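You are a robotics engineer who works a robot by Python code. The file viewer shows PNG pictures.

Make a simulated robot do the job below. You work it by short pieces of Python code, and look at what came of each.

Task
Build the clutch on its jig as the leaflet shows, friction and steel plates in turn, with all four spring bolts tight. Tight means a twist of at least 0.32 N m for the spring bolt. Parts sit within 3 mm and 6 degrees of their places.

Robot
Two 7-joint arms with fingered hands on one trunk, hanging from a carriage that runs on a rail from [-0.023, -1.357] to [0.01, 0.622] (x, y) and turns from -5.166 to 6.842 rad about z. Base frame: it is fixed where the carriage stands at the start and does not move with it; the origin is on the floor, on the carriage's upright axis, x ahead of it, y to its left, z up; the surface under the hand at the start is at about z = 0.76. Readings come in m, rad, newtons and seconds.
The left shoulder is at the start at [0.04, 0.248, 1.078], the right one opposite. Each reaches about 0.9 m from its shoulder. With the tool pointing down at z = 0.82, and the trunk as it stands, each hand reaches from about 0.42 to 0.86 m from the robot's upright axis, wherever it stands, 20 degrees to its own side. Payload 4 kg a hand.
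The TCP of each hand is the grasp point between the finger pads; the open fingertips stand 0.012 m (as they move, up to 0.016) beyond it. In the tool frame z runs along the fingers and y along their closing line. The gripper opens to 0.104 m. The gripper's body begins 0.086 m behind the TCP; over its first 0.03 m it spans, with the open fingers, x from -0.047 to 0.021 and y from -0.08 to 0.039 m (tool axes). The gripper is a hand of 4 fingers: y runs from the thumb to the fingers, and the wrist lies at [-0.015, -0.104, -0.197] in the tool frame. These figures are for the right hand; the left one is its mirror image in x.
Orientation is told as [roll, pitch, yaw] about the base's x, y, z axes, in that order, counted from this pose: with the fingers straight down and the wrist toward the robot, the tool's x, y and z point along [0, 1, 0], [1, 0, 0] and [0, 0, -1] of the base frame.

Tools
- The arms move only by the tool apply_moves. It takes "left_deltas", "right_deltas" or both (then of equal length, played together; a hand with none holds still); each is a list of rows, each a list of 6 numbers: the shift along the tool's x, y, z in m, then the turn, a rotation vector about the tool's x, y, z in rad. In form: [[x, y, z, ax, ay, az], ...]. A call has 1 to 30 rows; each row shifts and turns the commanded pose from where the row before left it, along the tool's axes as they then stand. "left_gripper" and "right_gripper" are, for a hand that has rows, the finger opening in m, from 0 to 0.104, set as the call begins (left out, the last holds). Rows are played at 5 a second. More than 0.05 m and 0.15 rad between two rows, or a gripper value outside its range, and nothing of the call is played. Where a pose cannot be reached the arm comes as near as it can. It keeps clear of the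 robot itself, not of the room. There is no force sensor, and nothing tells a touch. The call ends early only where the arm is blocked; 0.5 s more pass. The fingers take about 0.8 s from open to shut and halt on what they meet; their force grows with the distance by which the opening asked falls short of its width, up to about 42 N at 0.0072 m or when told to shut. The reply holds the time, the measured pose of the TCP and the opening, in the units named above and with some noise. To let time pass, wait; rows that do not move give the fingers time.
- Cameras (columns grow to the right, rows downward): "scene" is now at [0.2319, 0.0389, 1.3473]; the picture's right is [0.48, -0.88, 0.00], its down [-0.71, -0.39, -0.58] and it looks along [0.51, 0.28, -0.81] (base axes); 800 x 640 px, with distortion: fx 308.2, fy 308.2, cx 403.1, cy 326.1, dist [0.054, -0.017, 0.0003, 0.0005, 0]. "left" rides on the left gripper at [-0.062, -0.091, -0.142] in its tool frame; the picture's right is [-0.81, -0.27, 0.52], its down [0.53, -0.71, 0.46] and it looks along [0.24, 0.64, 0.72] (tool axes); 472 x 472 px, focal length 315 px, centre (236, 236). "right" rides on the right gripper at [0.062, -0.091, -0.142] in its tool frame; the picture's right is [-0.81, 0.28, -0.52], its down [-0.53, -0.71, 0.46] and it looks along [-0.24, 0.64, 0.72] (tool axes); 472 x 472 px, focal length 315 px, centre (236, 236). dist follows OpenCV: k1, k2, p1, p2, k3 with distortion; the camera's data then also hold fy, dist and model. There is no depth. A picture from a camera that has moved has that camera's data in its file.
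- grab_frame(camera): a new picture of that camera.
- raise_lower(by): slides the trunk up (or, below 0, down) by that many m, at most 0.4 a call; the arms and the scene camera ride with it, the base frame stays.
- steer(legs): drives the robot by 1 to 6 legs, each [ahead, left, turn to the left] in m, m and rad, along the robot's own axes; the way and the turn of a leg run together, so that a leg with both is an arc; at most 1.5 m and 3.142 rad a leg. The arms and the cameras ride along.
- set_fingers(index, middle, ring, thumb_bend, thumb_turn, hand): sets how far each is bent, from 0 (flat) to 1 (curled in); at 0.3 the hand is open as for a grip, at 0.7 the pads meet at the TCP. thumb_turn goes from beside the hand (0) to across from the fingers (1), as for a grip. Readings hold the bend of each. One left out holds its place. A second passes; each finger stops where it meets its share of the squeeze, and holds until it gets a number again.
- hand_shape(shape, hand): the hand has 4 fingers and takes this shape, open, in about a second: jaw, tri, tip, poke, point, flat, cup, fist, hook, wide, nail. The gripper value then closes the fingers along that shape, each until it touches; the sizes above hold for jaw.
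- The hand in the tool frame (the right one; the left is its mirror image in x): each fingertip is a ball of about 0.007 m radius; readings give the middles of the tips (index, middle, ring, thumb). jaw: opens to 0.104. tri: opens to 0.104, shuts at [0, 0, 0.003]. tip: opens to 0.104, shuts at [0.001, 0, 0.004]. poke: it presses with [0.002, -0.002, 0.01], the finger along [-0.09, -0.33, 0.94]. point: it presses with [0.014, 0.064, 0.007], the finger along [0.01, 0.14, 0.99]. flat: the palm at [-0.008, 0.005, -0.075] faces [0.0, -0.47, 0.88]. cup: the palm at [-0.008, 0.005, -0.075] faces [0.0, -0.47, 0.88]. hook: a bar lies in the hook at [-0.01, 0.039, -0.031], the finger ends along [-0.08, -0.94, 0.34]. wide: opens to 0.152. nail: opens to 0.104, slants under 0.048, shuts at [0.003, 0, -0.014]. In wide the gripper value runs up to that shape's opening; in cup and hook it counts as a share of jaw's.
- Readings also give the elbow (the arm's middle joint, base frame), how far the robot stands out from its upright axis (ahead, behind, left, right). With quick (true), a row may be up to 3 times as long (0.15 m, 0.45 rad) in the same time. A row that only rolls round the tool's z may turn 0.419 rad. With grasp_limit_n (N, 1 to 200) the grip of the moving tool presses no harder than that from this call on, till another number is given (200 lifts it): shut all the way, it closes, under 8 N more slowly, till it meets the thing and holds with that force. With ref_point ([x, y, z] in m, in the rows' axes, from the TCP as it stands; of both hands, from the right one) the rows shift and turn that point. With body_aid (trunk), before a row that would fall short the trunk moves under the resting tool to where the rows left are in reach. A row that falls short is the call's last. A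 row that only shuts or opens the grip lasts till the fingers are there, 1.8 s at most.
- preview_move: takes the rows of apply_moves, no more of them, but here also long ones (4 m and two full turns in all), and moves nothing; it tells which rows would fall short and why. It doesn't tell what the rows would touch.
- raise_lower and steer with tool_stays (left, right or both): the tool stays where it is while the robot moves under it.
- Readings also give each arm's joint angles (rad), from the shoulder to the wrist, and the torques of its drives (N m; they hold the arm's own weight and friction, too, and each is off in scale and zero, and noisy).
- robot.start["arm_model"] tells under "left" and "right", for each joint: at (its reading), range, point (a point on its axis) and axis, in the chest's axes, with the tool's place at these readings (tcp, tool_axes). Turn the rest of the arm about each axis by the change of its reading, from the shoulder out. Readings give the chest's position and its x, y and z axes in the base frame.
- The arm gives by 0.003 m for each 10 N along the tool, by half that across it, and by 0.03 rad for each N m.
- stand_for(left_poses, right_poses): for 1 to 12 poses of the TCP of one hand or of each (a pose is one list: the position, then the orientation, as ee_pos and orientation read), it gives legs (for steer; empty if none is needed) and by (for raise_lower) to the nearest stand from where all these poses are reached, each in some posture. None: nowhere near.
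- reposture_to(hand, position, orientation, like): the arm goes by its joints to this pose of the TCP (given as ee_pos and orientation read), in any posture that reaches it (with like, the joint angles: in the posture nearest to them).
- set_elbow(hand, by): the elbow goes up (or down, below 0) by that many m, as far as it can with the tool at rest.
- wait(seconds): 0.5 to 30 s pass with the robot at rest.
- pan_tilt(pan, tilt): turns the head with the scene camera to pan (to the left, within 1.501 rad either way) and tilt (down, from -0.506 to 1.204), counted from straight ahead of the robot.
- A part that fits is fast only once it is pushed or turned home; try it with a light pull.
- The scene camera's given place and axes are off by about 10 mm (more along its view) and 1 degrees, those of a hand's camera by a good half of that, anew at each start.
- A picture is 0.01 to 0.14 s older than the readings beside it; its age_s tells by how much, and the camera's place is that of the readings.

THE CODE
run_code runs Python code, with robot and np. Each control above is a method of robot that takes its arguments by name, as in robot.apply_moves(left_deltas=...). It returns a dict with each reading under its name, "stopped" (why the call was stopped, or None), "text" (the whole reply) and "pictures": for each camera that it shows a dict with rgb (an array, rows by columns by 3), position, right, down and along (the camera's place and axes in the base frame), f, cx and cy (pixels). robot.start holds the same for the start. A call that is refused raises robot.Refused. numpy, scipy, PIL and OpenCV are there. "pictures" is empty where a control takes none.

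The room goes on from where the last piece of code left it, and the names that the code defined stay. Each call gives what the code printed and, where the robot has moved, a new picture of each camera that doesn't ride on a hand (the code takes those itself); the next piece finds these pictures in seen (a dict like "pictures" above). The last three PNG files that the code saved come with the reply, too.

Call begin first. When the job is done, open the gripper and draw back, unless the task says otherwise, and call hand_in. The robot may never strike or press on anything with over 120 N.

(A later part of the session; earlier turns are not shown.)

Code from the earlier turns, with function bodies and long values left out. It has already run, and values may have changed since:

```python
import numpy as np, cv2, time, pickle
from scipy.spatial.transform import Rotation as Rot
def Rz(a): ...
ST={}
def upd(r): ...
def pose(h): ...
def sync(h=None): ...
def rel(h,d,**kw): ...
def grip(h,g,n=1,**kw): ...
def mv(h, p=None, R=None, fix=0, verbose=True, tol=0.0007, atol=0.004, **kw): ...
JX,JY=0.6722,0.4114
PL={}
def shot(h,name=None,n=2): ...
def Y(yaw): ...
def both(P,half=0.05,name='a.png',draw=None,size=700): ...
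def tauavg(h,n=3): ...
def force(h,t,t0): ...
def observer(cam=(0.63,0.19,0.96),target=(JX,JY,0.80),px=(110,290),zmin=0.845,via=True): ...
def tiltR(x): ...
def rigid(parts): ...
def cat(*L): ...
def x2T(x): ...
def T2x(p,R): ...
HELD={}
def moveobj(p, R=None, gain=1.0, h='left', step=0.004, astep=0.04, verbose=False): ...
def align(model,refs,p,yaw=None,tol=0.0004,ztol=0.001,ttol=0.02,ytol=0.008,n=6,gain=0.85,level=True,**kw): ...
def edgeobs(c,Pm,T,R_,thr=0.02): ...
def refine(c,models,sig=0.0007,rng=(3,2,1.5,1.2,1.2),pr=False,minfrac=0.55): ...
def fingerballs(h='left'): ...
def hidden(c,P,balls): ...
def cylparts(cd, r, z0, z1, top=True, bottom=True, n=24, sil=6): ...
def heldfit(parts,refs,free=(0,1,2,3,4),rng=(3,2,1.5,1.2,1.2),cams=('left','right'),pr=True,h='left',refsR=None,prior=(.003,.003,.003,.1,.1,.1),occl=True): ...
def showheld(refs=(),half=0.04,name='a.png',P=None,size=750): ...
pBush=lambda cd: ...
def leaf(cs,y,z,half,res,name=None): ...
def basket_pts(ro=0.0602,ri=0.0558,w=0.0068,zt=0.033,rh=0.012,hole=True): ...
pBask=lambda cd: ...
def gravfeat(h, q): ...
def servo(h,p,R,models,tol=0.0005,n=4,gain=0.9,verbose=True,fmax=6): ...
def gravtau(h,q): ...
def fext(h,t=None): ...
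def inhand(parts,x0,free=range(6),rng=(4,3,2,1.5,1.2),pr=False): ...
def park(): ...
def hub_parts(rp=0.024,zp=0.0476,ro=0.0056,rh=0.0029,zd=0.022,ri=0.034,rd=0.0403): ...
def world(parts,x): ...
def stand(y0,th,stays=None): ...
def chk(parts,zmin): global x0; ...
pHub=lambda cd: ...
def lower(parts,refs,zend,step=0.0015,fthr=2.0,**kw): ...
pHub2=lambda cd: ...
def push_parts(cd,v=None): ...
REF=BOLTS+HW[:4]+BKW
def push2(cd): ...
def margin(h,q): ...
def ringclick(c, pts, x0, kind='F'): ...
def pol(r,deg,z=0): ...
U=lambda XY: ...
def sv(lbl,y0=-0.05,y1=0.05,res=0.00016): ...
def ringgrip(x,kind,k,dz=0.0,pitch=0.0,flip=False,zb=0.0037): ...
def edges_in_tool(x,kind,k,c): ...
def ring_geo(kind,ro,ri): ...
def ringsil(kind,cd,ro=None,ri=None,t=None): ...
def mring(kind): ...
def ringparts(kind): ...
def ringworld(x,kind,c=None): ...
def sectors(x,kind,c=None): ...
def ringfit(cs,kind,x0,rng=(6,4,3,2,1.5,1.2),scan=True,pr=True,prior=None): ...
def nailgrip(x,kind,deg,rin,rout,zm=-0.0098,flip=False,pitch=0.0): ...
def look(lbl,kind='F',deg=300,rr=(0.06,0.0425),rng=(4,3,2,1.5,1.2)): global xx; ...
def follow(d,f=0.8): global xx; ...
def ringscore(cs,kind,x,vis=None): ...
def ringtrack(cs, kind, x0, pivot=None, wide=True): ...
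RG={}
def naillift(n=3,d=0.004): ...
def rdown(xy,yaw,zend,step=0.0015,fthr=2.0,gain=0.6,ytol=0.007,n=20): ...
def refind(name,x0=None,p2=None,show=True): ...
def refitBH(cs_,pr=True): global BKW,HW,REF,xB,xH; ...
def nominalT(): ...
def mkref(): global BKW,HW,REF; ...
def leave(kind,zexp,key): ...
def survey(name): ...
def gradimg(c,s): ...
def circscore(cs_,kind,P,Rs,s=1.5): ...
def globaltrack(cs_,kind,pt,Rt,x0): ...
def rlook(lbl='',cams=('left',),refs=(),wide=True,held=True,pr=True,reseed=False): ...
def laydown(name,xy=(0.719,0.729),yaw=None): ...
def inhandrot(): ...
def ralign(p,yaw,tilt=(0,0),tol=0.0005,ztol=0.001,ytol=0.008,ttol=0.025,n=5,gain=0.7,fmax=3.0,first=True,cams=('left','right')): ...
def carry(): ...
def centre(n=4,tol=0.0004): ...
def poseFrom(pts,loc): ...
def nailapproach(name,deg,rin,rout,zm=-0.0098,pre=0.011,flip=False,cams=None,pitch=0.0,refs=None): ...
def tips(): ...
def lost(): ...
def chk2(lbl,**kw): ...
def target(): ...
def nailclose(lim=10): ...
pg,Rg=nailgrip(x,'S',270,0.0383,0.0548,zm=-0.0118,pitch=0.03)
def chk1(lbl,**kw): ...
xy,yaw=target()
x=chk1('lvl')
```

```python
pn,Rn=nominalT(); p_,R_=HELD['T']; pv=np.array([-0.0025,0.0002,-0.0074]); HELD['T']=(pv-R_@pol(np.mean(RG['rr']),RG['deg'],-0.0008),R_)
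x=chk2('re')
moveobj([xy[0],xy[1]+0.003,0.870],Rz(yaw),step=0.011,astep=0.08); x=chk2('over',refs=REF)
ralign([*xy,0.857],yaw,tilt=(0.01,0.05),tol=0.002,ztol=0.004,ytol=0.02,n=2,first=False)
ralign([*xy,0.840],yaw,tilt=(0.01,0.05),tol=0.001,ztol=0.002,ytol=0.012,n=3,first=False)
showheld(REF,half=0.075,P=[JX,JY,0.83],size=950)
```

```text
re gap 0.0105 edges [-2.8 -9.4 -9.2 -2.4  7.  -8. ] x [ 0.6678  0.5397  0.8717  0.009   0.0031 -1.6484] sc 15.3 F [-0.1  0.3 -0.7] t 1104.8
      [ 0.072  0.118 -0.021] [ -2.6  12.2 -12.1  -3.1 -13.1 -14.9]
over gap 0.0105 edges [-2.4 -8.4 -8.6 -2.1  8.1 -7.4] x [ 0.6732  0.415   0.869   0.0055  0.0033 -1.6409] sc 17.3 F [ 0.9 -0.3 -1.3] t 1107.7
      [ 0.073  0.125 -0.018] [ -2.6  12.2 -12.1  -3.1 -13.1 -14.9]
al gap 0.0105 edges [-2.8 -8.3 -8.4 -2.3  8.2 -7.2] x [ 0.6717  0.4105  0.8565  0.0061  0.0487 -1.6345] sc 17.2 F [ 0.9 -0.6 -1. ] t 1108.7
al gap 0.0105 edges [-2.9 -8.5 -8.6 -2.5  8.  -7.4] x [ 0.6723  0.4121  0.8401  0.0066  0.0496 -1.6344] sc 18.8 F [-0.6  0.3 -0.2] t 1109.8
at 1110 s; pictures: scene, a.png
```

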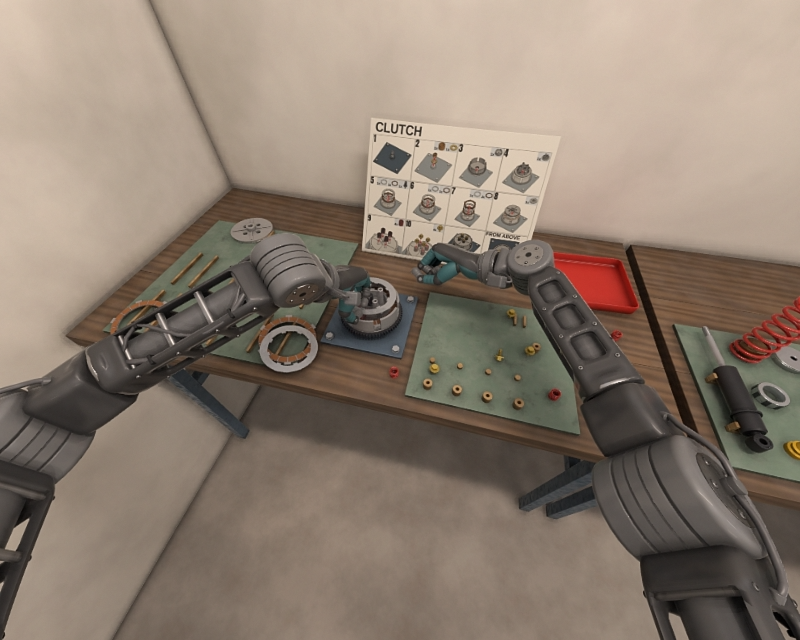

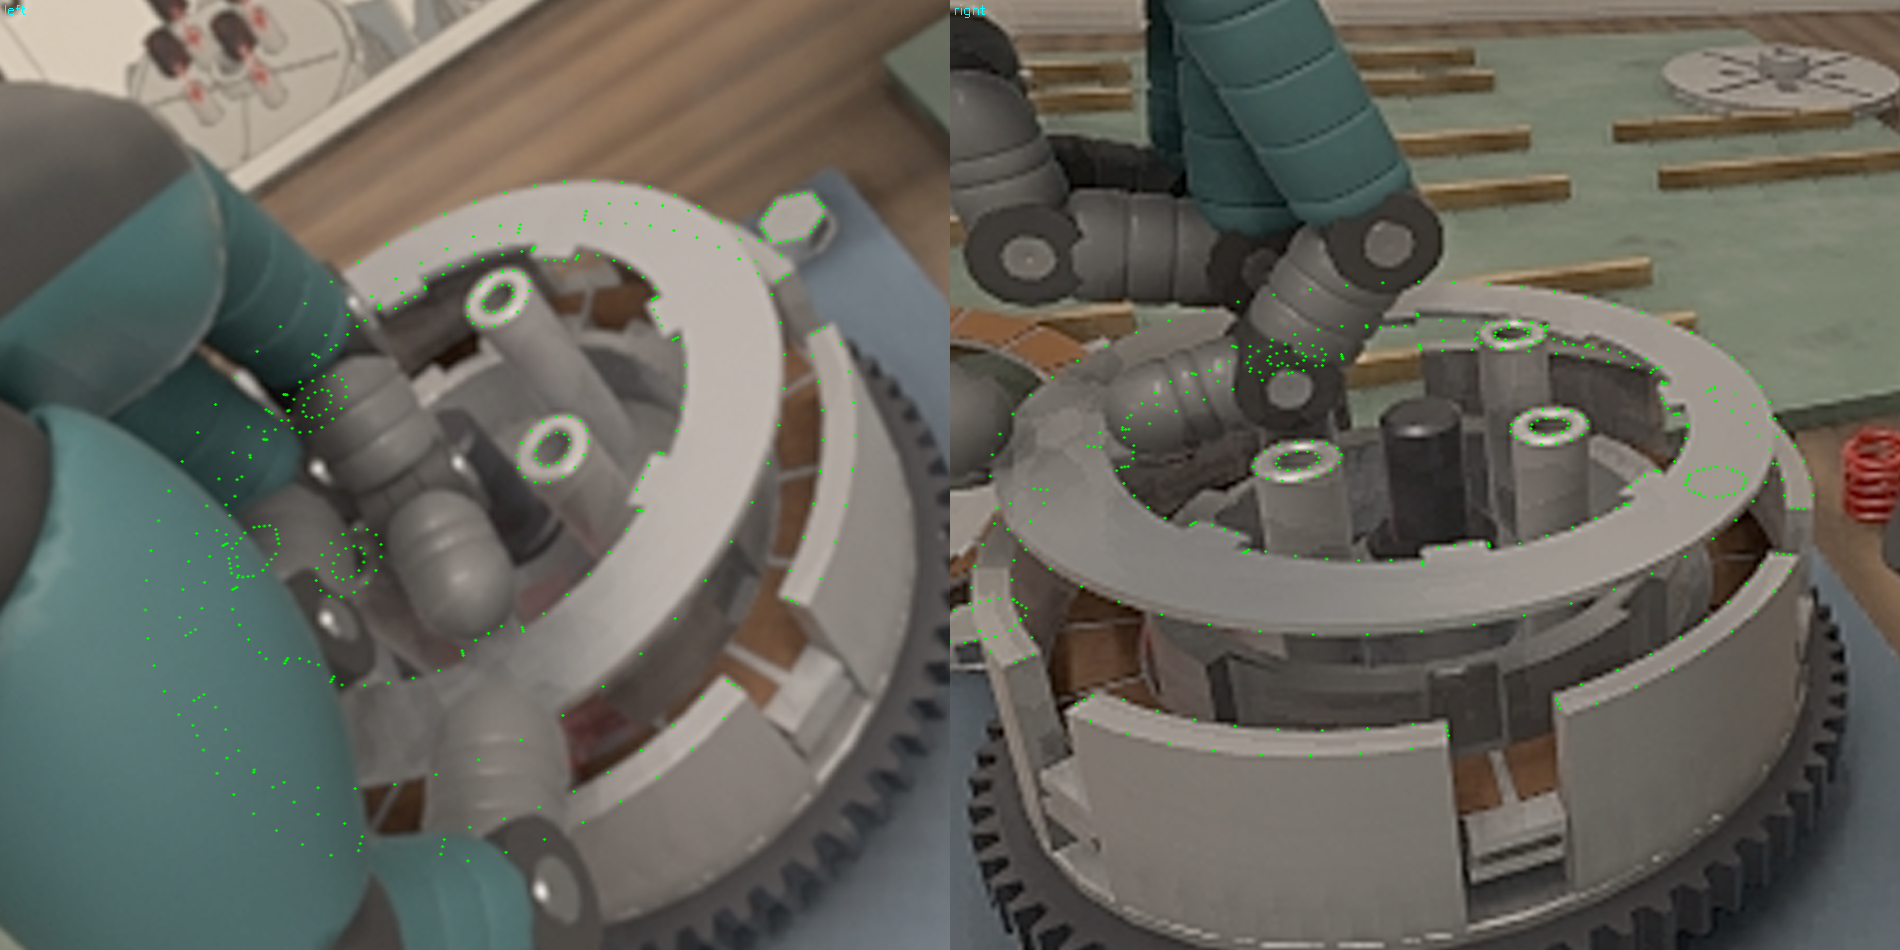

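```python
def rdown(xy,yaw,zend,step=0.0015,fthr=2.0,gain=0.6,ytol=0.007,n=20):
    F0=fext('left'); T0=HELD['T'][1].copy()
    for i in range(n):
        x=HELD['x']; e=np.array(xy)-x[:2]; big=np.linalg.norm(e)>0.0011 or abs(yaw-x[5])>0.018
        if x[2]<zend+0.0006 and np.linalg.norm(e)<0.0006 and abs(yaw-x[5])<0.011: return 'down'
        dz=0 if big else min(step,max(0,x[2]-zend))
        y=x.copy()
        if abs(yaw-x[5])>ytol: y[5]=yaw
        moveobj([*(x[:2]+e*(gain if np.linalg.norm(e)<0.002 else 0.9)),x[2]-dz],tiltR(y),1.0)
        x=rlook('dn',cams=('left','right'),refs=REF); F=fext('left')
        if lost(): raise RuntimeError('plate lost')
        if F[2]-max(F0[2],-0.3)>fthr or np.linalg.norm((F-F0)[:2])>fthr*1.2: return 'force'
        d=Rot.from_matrix(HELD['T'][1]@T0.T).as_rotvec()
        if np.hypot(d[0],d[1])>0.035: return 'tilt'
    return 'n'
print(rdown(xy,yaw,0.8275)); good=centre(n=5); print(good,inhandrot(),tips())
showheld(REF,half=0.075,P=[JX,JY,0.83],size=950,name='b.png')
if good and HELD['x'][2]<0.832:
    grip('left',0.021,n=2,verbose=False,grasp_limit_n=5); print('opened',fext('left'),ST['left_finger_gap'])
    a,b=both([JX,JY,0.82],half=0.075,size=950)
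```

```text
dn gap 0.0105 edges [-3.  -8.5 -8.6 -2.5  8.  -7.4] x [ 0.6722  0.412   0.8388  0.0066  0.0504 -1.6337] sc 19.5 F [-0.4 -0.1 -0.2] t 1110.4
dn gap 0.0105 edges [-2.9 -8.5 -8.6 -2.4  8.  -7.4] x [ 0.6724  0.4102  0.8369  0.006   0.0507 -1.6447] sc 19.1 F [ 0.4 -0.1 -0.8] t 1111.0
dn gap 0.0105 edges [-3.1 -8.5 -8.6 -2.6  8.  -7.4] x [ 0.6709  0.4123  0.8369  0.0086  0.0509 -1.6406] sc 19.1 F [ 0.5 -0.1 -0.8] t 1111.5
dn gap 0.0105 edges [-2.9 -8.4 -8.5 -2.4  8.  -7.3] x [ 0.6718  0.4126  0.8375  0.008   0.0503 -1.6437] sc 19.3 F [ 1.  -0.3 -1. ] t 1112.0
dn gap 0.0105 edges [-2.8 -8.5 -8.6 -2.3  8.  -7.4] x [ 0.672   0.4116  0.8364  0.0076  0.0516 -1.6453] sc 19.3 F [-0.7  0.4 -0. ] t 1112.4
dn gap 0.0105 edges [-2.8 -8.5 -8.5 -2.3  8.  -7.3] x [ 0.672   0.4114  0.8345  0.0069  0.051  -1.6454] sc 19.1 F [-0.5  0.1 -0. ] t 1113.0
dn gap 0.0105 edges [-2.6 -8.4 -8.4 -2.2  8.1 -7.3] x [ 0.672   0.4116  0.8326  0.0069  0.0473 -1.6492] sc 18.5 F [-0.4  0.1  0.3] t 1113.6
dn gap 0.0105 edges [-2.8 -8.4 -8.5 -2.3  8.  -7.3] x [ 0.6723  0.4109  0.8314  0.0078  0.0502 -1.6351] sc 18.3 F [-0.4  0.  -0.1] t 1114.1
dn gap 0.0105 edges [-2.8 -8.4 -8.5 -2.3  8.  -7.3] x [ 0.6718  0.4116  0.8308  0.0088  0.0495 -1.6331] sc 18.5 F [-0.  -0.3  1.9] t 1114.8
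force
True [ 0.073  0.124 -0.026] [ -2.6  12.2 -12.1  -3.1 -13.1 -14.9]
opened [ 0.4608 -0.1473  1.6633] 0.0196
at 1116 s; pictures: scene, b.png, a.png
```

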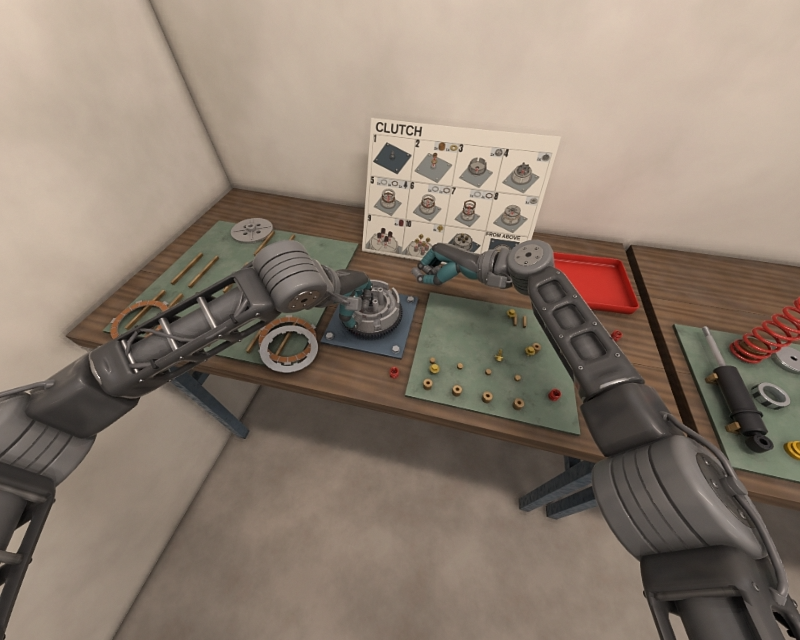

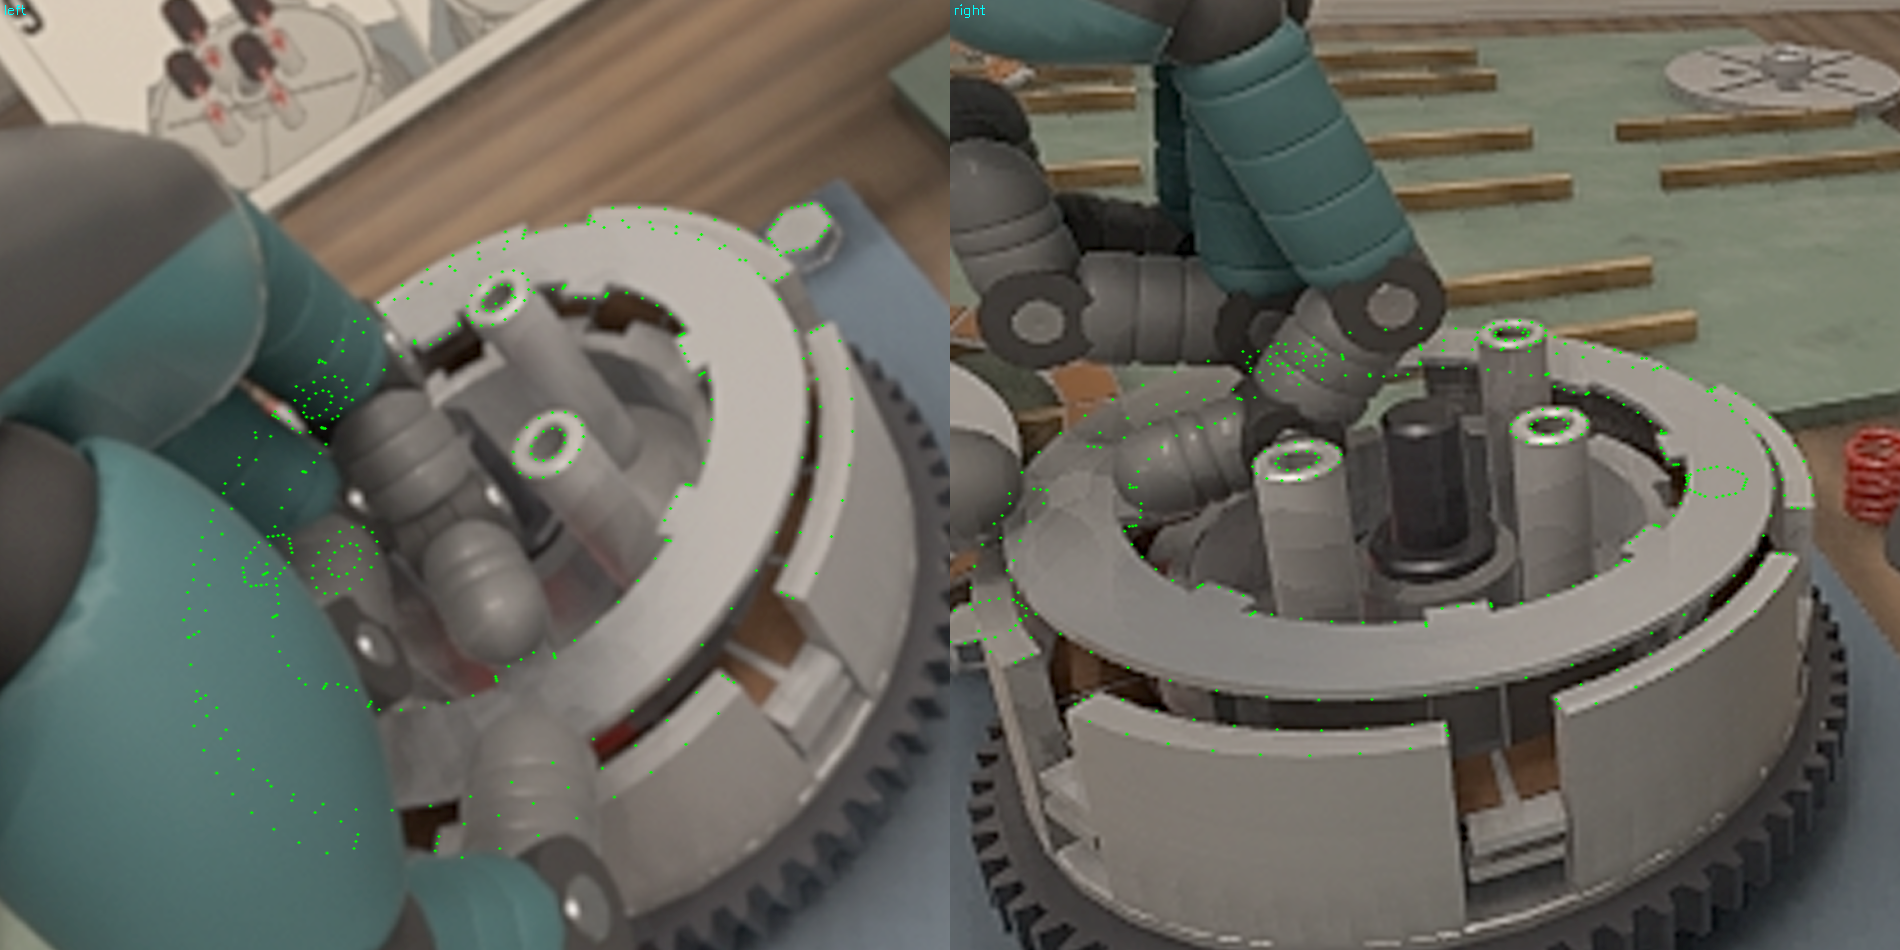

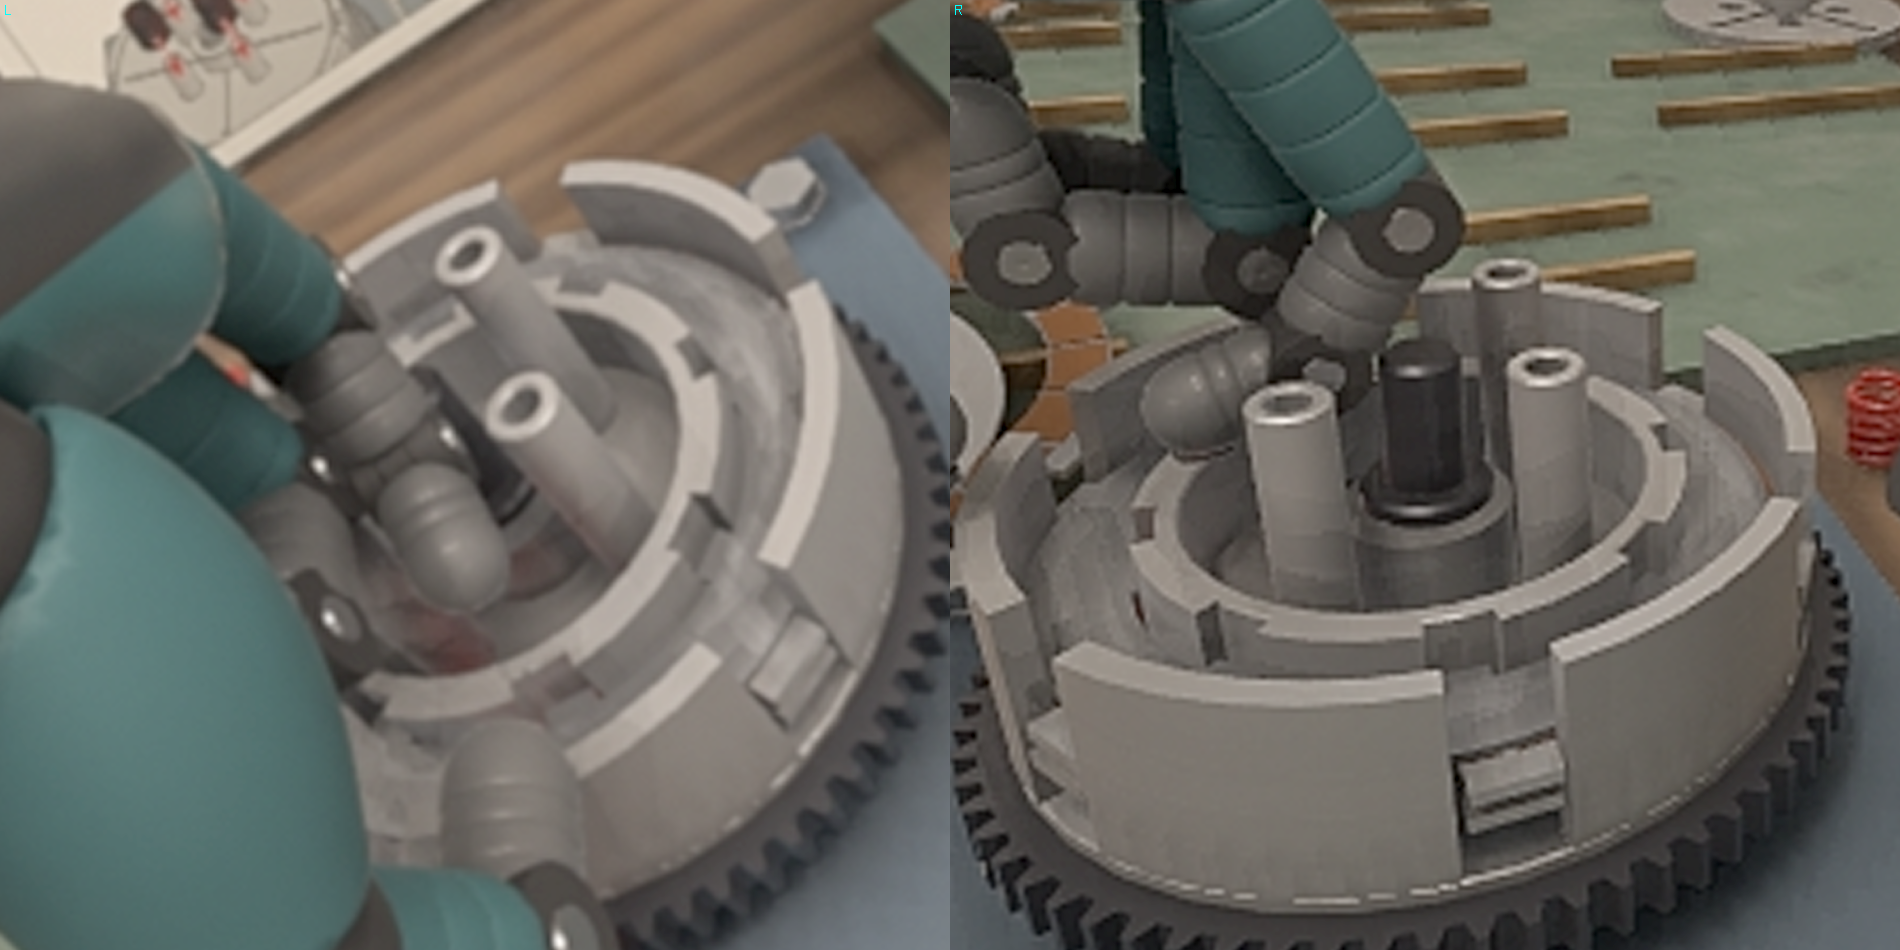

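```python
lib26='''
def nominalT():
    a=np.radians(RG['deg']); u=np.array([np.cos(a),np.sin(a),0]); fl=RG.get('flip',False); ty=u if fl else -u; tz=np.array([0,0,-1.]); Q=np.stack([np.cross(ty,tz),ty,tz],1)
    rm=np.mean(RG['rr']); return np.array([-0.003,(-rm if fl else rm)-0.0005,-0.0086]),Q.T
def snapT():
    p_,R_=HELD['T']; HELD['T']=(np.array([-0.0028,0.0,-0.0078])-R_@pol(np.mean(RG['rr']),RG['deg'],-0.0008),R_)
def chk1(lbl,**kw):
    snapT(); x=rlook(lbl,**kw); print('     ',inhandrot(),tips())
    if lost(): raise RuntimeError('plate lost')
    return x
def chk2(lbl,**kw):
    return chk1(lbl,cams=('left','right'),**kw)
'''
open('lib26.py','w').write(lib26);exec(lib26)
leave('S',0.8105,'S2')
mv('left',[0.60,0.60,0.90],Y(0),verbose=False)
x0=PL['F2']
mv('left',[0.50,0.87,0.87],Y(0.3),verbose=False); a1=shot('left')
mv('left',[0.53,0.89,0.86],Y(-0.3),verbose=False); a2=shot('left')
PL['F2']=ringfit([a1,a2],'F',x0[:6],rng=(4,3,2,1.5)); vs=[a1,a2]
RG['flip']=True
x=nailapproach('F2',240,0.0425,0.060,cams=vs,zm=-0.0098,flip=True); print(tips())
showheld(half=0.07,size=900,P=pose('left')[0])
```

```text
fit [ 0.6726  0.4117  0.7924 -0.0012  0.0002  1.5407] n 258 med 0.35
fit [ 0.6721  0.4115  0.7976  0.0008 -0.0012 -0.0645] n 393 med 0.35
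fit [ 0.6716  0.4114  0.8099 -0.006   0.0012 -0.0719] n 203 med 0.48
fit [ 0.5499  0.8784  0.7748 -0.0023 -0.1192  1.7249] n 265 med 0.21
fit [ 0.5497  0.8782  0.7748 -0.0053 -0.1169  1.7235] n 433 med 0.32
[0.5996 0.8615 0.77  ] [ 0.0375 -0.1108 -0.373 ]
servo err [-0.1 -0.5 -0.3]
open gap 0.0287 edges [ -1.6   8.2 -10.   -1.7  -9.3 -10. ] x [ 0.5497  0.8779  0.7741 -0.0064 -0.1188  1.7236] sc 7.7 F [-0.1 -0.5  0.3] t 1129.4
[ -1.8  21.7 -12.7  -2.7 -21.6 -15.2]
at 1129 s; pictures: scene, b.png, a.png
```

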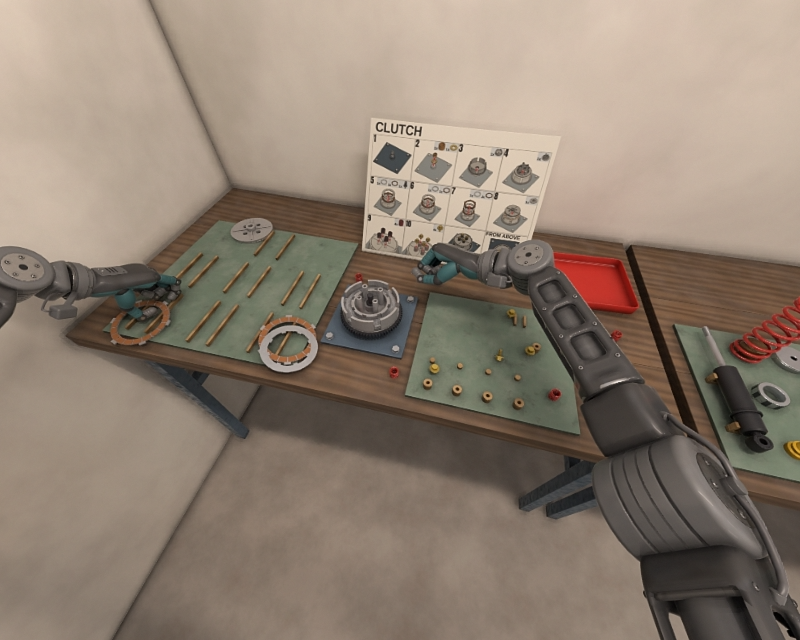

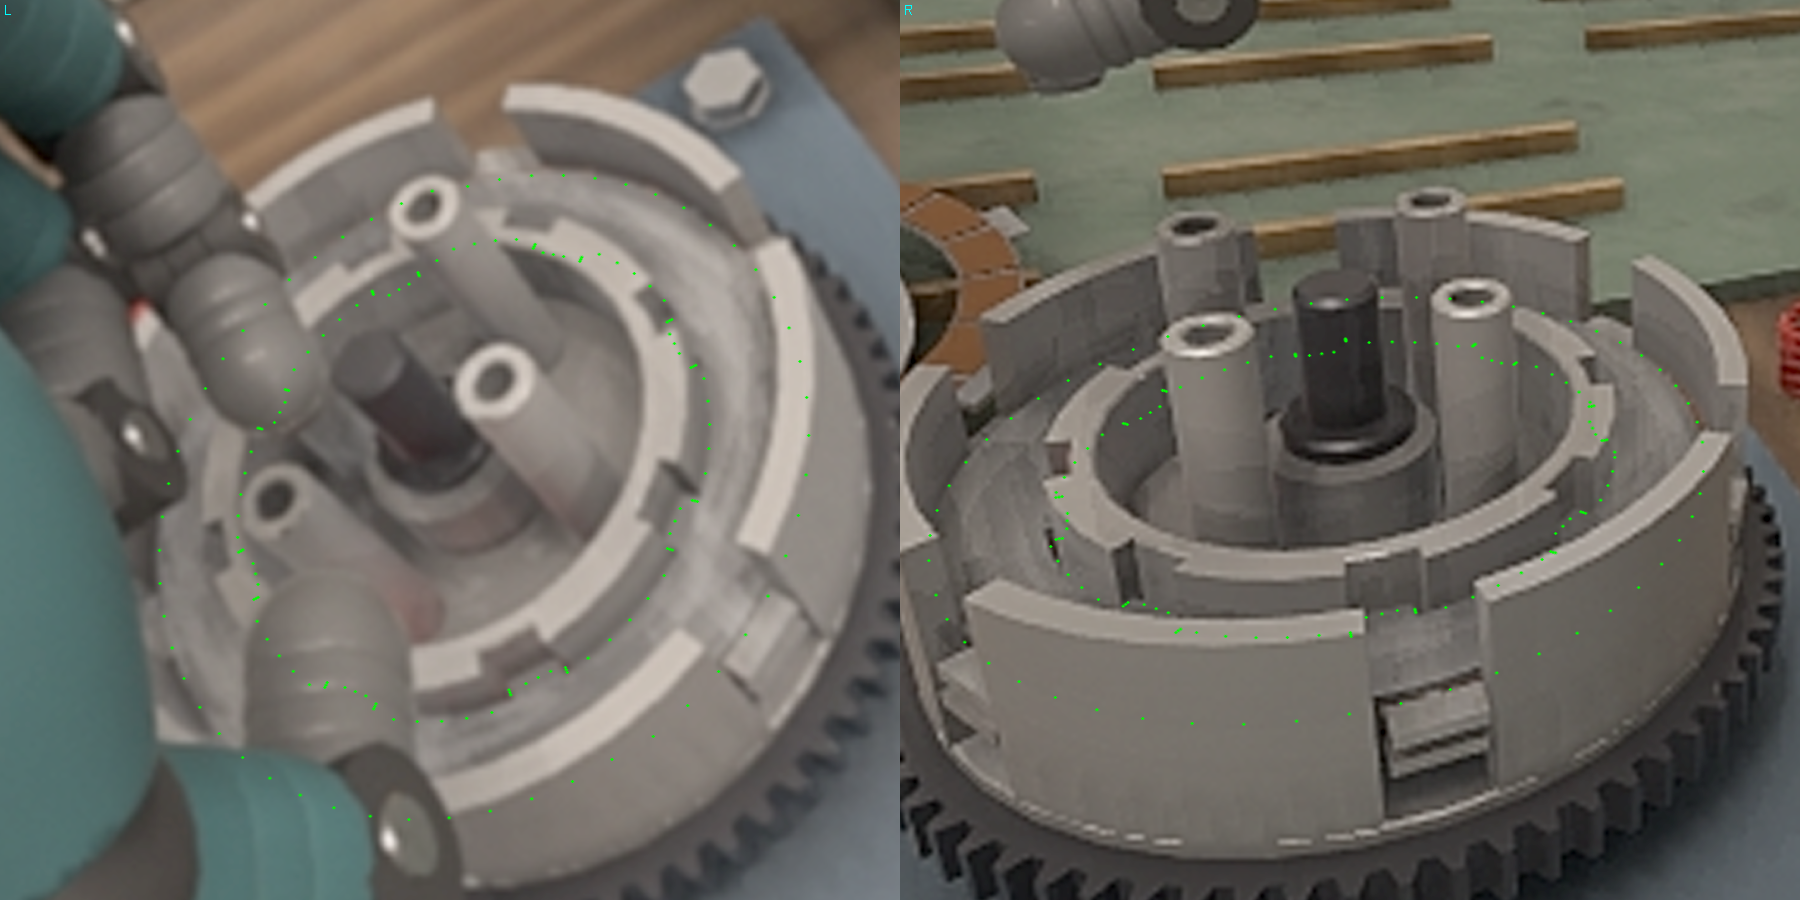

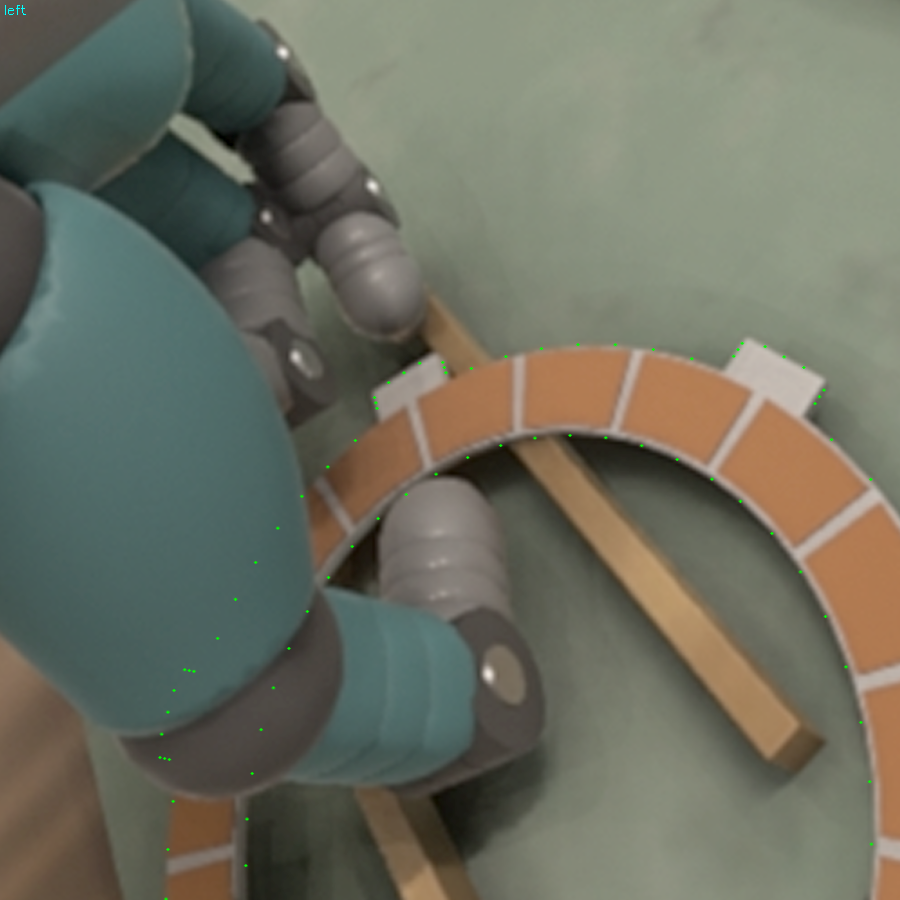

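```python
import inspect, os, re
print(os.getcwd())
src={}
for i in range(0,40):
    fn=f'lib{i}.py'
    if os.path.exists(fn):
        t=open(fn).read()
        for m in re.finditer(r'^def (\w+)\(.*?(?=^def |^\S|\Z)',t,flags=re.S|re.M):
            pass
        import ast
        tree=ast.parse(t)
        for n in tree.body:
            if isinstance(n,ast.FunctionDef):
                src[n.name]=(i,ast.get_source_segment(t,n))
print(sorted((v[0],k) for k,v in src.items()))
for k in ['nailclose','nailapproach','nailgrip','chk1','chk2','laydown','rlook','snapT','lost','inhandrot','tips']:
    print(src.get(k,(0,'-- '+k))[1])
```

```text
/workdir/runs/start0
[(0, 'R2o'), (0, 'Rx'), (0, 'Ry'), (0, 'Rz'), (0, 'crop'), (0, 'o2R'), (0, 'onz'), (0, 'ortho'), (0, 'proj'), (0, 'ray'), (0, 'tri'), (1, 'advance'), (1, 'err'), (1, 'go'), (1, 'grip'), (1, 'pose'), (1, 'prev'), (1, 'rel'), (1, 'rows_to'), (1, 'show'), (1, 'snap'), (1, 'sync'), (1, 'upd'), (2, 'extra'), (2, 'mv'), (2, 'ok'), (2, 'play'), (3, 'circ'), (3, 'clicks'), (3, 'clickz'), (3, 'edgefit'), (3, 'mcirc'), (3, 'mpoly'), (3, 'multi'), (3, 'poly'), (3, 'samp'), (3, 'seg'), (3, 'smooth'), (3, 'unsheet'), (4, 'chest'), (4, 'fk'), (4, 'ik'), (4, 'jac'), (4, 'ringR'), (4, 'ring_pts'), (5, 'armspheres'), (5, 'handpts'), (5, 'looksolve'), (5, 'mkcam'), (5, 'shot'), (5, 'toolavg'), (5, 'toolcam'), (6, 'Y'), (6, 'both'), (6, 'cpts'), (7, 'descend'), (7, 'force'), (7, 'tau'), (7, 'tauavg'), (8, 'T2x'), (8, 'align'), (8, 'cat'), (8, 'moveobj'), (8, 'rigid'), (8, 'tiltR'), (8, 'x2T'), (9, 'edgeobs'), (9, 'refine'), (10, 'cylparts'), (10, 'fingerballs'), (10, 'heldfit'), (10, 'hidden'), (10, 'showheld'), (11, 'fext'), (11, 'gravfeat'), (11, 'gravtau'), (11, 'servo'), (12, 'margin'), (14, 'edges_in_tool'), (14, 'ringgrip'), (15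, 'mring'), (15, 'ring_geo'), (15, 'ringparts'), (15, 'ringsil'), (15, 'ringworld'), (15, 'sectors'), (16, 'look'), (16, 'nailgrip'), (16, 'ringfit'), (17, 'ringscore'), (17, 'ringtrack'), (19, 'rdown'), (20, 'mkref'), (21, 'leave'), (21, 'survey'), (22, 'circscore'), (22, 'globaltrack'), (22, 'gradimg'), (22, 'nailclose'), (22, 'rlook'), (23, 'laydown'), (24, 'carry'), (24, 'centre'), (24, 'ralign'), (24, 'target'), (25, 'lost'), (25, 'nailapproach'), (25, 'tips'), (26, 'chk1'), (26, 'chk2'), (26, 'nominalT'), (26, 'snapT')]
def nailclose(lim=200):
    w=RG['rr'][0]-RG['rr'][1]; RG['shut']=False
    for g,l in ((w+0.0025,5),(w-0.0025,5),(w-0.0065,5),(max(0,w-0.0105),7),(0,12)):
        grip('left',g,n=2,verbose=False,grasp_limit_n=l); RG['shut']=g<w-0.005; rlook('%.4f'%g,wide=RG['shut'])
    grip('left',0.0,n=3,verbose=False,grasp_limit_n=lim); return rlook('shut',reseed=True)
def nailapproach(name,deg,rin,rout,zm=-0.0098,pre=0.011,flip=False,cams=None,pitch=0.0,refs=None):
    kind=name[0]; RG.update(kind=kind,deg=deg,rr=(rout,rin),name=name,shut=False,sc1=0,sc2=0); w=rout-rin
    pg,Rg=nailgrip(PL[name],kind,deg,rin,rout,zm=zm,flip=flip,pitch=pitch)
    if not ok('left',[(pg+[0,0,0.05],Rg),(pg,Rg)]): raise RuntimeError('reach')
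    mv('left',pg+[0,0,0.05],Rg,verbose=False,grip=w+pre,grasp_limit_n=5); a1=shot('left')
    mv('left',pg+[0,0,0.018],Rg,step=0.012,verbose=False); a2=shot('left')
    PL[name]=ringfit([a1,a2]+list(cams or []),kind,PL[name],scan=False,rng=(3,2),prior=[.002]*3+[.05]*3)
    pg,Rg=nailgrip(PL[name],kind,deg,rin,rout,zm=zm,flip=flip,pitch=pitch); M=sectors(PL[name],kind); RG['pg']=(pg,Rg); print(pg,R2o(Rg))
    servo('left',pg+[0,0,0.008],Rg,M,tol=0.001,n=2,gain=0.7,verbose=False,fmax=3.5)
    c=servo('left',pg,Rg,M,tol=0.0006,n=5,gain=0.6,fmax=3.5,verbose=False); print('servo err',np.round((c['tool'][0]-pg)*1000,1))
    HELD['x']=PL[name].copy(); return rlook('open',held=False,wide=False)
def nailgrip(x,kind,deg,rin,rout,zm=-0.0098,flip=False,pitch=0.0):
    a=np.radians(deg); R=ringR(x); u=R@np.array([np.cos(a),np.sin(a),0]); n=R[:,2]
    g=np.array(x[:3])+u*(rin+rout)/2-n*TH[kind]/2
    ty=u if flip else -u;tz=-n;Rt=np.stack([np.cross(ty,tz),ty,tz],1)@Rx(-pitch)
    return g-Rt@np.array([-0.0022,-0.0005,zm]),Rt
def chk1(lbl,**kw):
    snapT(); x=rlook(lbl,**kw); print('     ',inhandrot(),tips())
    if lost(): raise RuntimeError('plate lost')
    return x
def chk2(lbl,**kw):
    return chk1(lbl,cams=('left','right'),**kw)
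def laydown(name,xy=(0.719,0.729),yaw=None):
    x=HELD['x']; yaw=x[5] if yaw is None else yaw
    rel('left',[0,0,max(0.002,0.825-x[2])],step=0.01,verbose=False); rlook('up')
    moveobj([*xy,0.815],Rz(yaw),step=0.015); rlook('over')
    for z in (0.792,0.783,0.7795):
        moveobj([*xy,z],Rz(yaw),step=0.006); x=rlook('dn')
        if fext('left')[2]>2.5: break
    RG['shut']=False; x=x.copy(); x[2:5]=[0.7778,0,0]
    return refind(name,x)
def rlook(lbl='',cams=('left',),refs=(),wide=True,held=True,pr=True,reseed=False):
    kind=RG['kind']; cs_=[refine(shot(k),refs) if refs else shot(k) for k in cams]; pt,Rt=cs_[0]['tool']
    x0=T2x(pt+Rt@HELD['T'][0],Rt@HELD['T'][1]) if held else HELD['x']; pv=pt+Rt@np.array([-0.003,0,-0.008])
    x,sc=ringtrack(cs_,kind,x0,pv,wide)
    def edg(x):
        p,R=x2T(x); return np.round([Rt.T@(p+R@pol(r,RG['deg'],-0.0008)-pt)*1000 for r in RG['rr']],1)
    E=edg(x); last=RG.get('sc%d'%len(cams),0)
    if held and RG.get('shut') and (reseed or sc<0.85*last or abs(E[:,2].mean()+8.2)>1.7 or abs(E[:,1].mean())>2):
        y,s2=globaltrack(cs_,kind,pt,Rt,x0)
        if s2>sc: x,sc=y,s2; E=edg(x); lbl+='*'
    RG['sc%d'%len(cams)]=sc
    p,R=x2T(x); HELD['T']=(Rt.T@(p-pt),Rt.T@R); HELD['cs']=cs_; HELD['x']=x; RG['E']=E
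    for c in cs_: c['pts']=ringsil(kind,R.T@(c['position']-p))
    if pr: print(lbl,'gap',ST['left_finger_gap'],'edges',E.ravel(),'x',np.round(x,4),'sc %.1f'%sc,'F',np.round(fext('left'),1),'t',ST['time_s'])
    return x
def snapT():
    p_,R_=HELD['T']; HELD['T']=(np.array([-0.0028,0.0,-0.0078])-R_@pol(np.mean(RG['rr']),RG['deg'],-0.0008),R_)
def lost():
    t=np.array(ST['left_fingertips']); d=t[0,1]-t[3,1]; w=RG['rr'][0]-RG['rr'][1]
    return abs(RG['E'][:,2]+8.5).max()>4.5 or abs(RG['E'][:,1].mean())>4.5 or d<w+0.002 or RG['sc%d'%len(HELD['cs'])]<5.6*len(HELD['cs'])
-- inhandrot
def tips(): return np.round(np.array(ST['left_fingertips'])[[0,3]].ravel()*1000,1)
at 1129 s; pictures: none, as the robot has not moved
```

```python
print(RG)
x=nailclose(10); print(inhandrot(),tips())
showheld(half=0.07,size=900)
```

```text
{'kind': 'F', 'deg': 240, 'rr': (0.06, 0.0425), 'name': 'F2', 'pg': (array([0.5996, 0.8615, 0.77  ]), array([[ 0.3602,  0.9255,  0.1166],
       [ 0.9321, -0.3621, -0.0053],
       [ 0.0373,  0.1106, -0.9932]])), 'E': array([[ -1.6,   8.2, -10. ],
       [ -1.7,  -9.3, -10. ]]), 'shut': False, 'sc1': np.float64(7.662876727263042), 'sc2': 0, 'side': 'A', 'flip': True}
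0.0200 gap 0.0191 edges [ -1.8   8.4 -10.1  -1.9  -9.1 -10.1] x [ 0.5496  0.8779  0.7743 -0.0063 -0.1175  1.724 ] sc 7.3 F [-0.1  0.2 -0.1] t 1130.8
     tips [ -2.8  16.7 -13.2  -1.  -17.6 -14.3]
0.0150 gap 0.0154 edges [ -1.8   8.1 -10.1  -1.9  -9.4 -10.1] x [ 0.5494  0.878   0.7742 -0.0037 -0.1208  1.7236] sc 7.3 F [-0.1  0.1  0.4] t 1131.7
     tips [ -2.6  14.2 -14.4  -1.9 -15.1 -15.9]
0.0110 gap 0.0125 edges [-2.1  7.8 -9.3 -2.7 -9.7 -9.5] x [ 0.5484  0.8762  0.7742 -0.0168 -0.102   1.7551] sc 7.2 F [ 0.1 -0.1  0.3] t 1132.9
     tips [ -3.4  13.1 -13.1  -3.7 -13.7 -15. ]
0.0070 gap 0.0121 edges [ -1.8   7.5  -9.2  -3.  -10.   -9.5] x [ 0.5476  0.8749  0.7743 -0.0126 -0.1029  1.7867] sc 7.4 F [ 0.2 -0.2  0.7] t 1133.5
     tips [ -3.3  13.1 -13.9  -3.7 -13.7 -15. ]
0.0000 gap 0.0112 edges [-1.5  7.7 -8.8 -2.9 -9.7 -9.3] x [ 0.5477  0.8742  0.7747 -0.0115 -0.0912  1.8021] sc 7.4 F [-0.7 -0.1  0.9] t 1134.1
     tips [ -3.3  13.1 -13.9  -2.8 -12.4 -14.9]
[ 0.026 -0.014 -0.082] [ -3.3  13.1 -13.9  -2.8 -12.4 -14.9]
at 1134 s; pictures: scene, a.png
```

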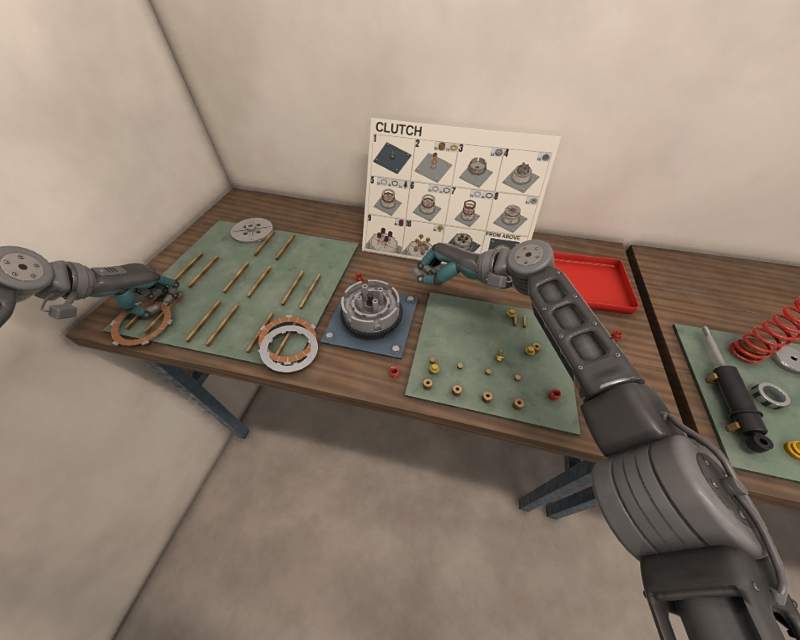

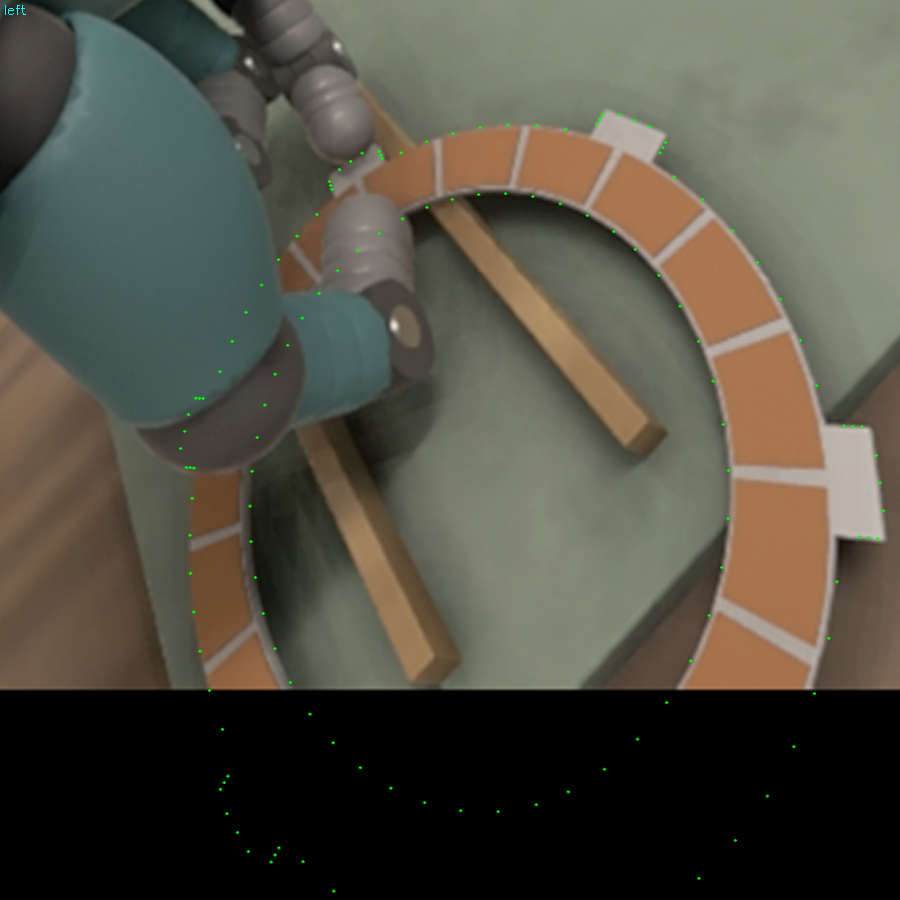

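```python
sync('left')
for d in ([0.003,-0.001,0.003],[0.004,-0.001,0.003],[0.005,-0.002,0.004]):
    rel('left',d,step=0.003,verbose=False); chk1('lift')
showheld(half=0.08,size=900)
```

```text
lift gap 0.0111 edges [-1.4  7.9 -8.7 -2.9 -9.5 -9.2] x [ 0.5509  0.8725  0.7785 -0.0075 -0.091   1.8062] sc 7.4 F [ 0.9 -0.1 -0.6] t 1134.8
      [ 0.028 -0.009 -0.084] [ -3.3  13.1 -13.9  -2.8 -12.4 -14.9]
lift gap 0.0111 edges [-1.4  7.9 -8.7 -2.9 -9.5 -9.2] x [ 0.5548  0.8728  0.7804 -0.0074 -0.0896  1.8052] sc 7.5 F [ 0.6 -0.2 -0.4] t 1135.5
      [ 0.03  -0.01  -0.084] [ -3.3  13.1 -13.9  -2.8 -12.4 -14.9]
lift gap 0.0111 edges [-1.5  7.8 -8.7 -3.  -9.6 -9.3] x [ 0.5602  0.8717  0.7844 -0.0082 -0.087   1.8049] sc 7.3 F [ 0.  -0.3  0. ] t 1136.3
      [ 0.032 -0.012 -0.084] [ -3.3  13.1 -13.9  -2.8 -12.4 -14.9]
at 1136 s; pictures: scene, a.png
```

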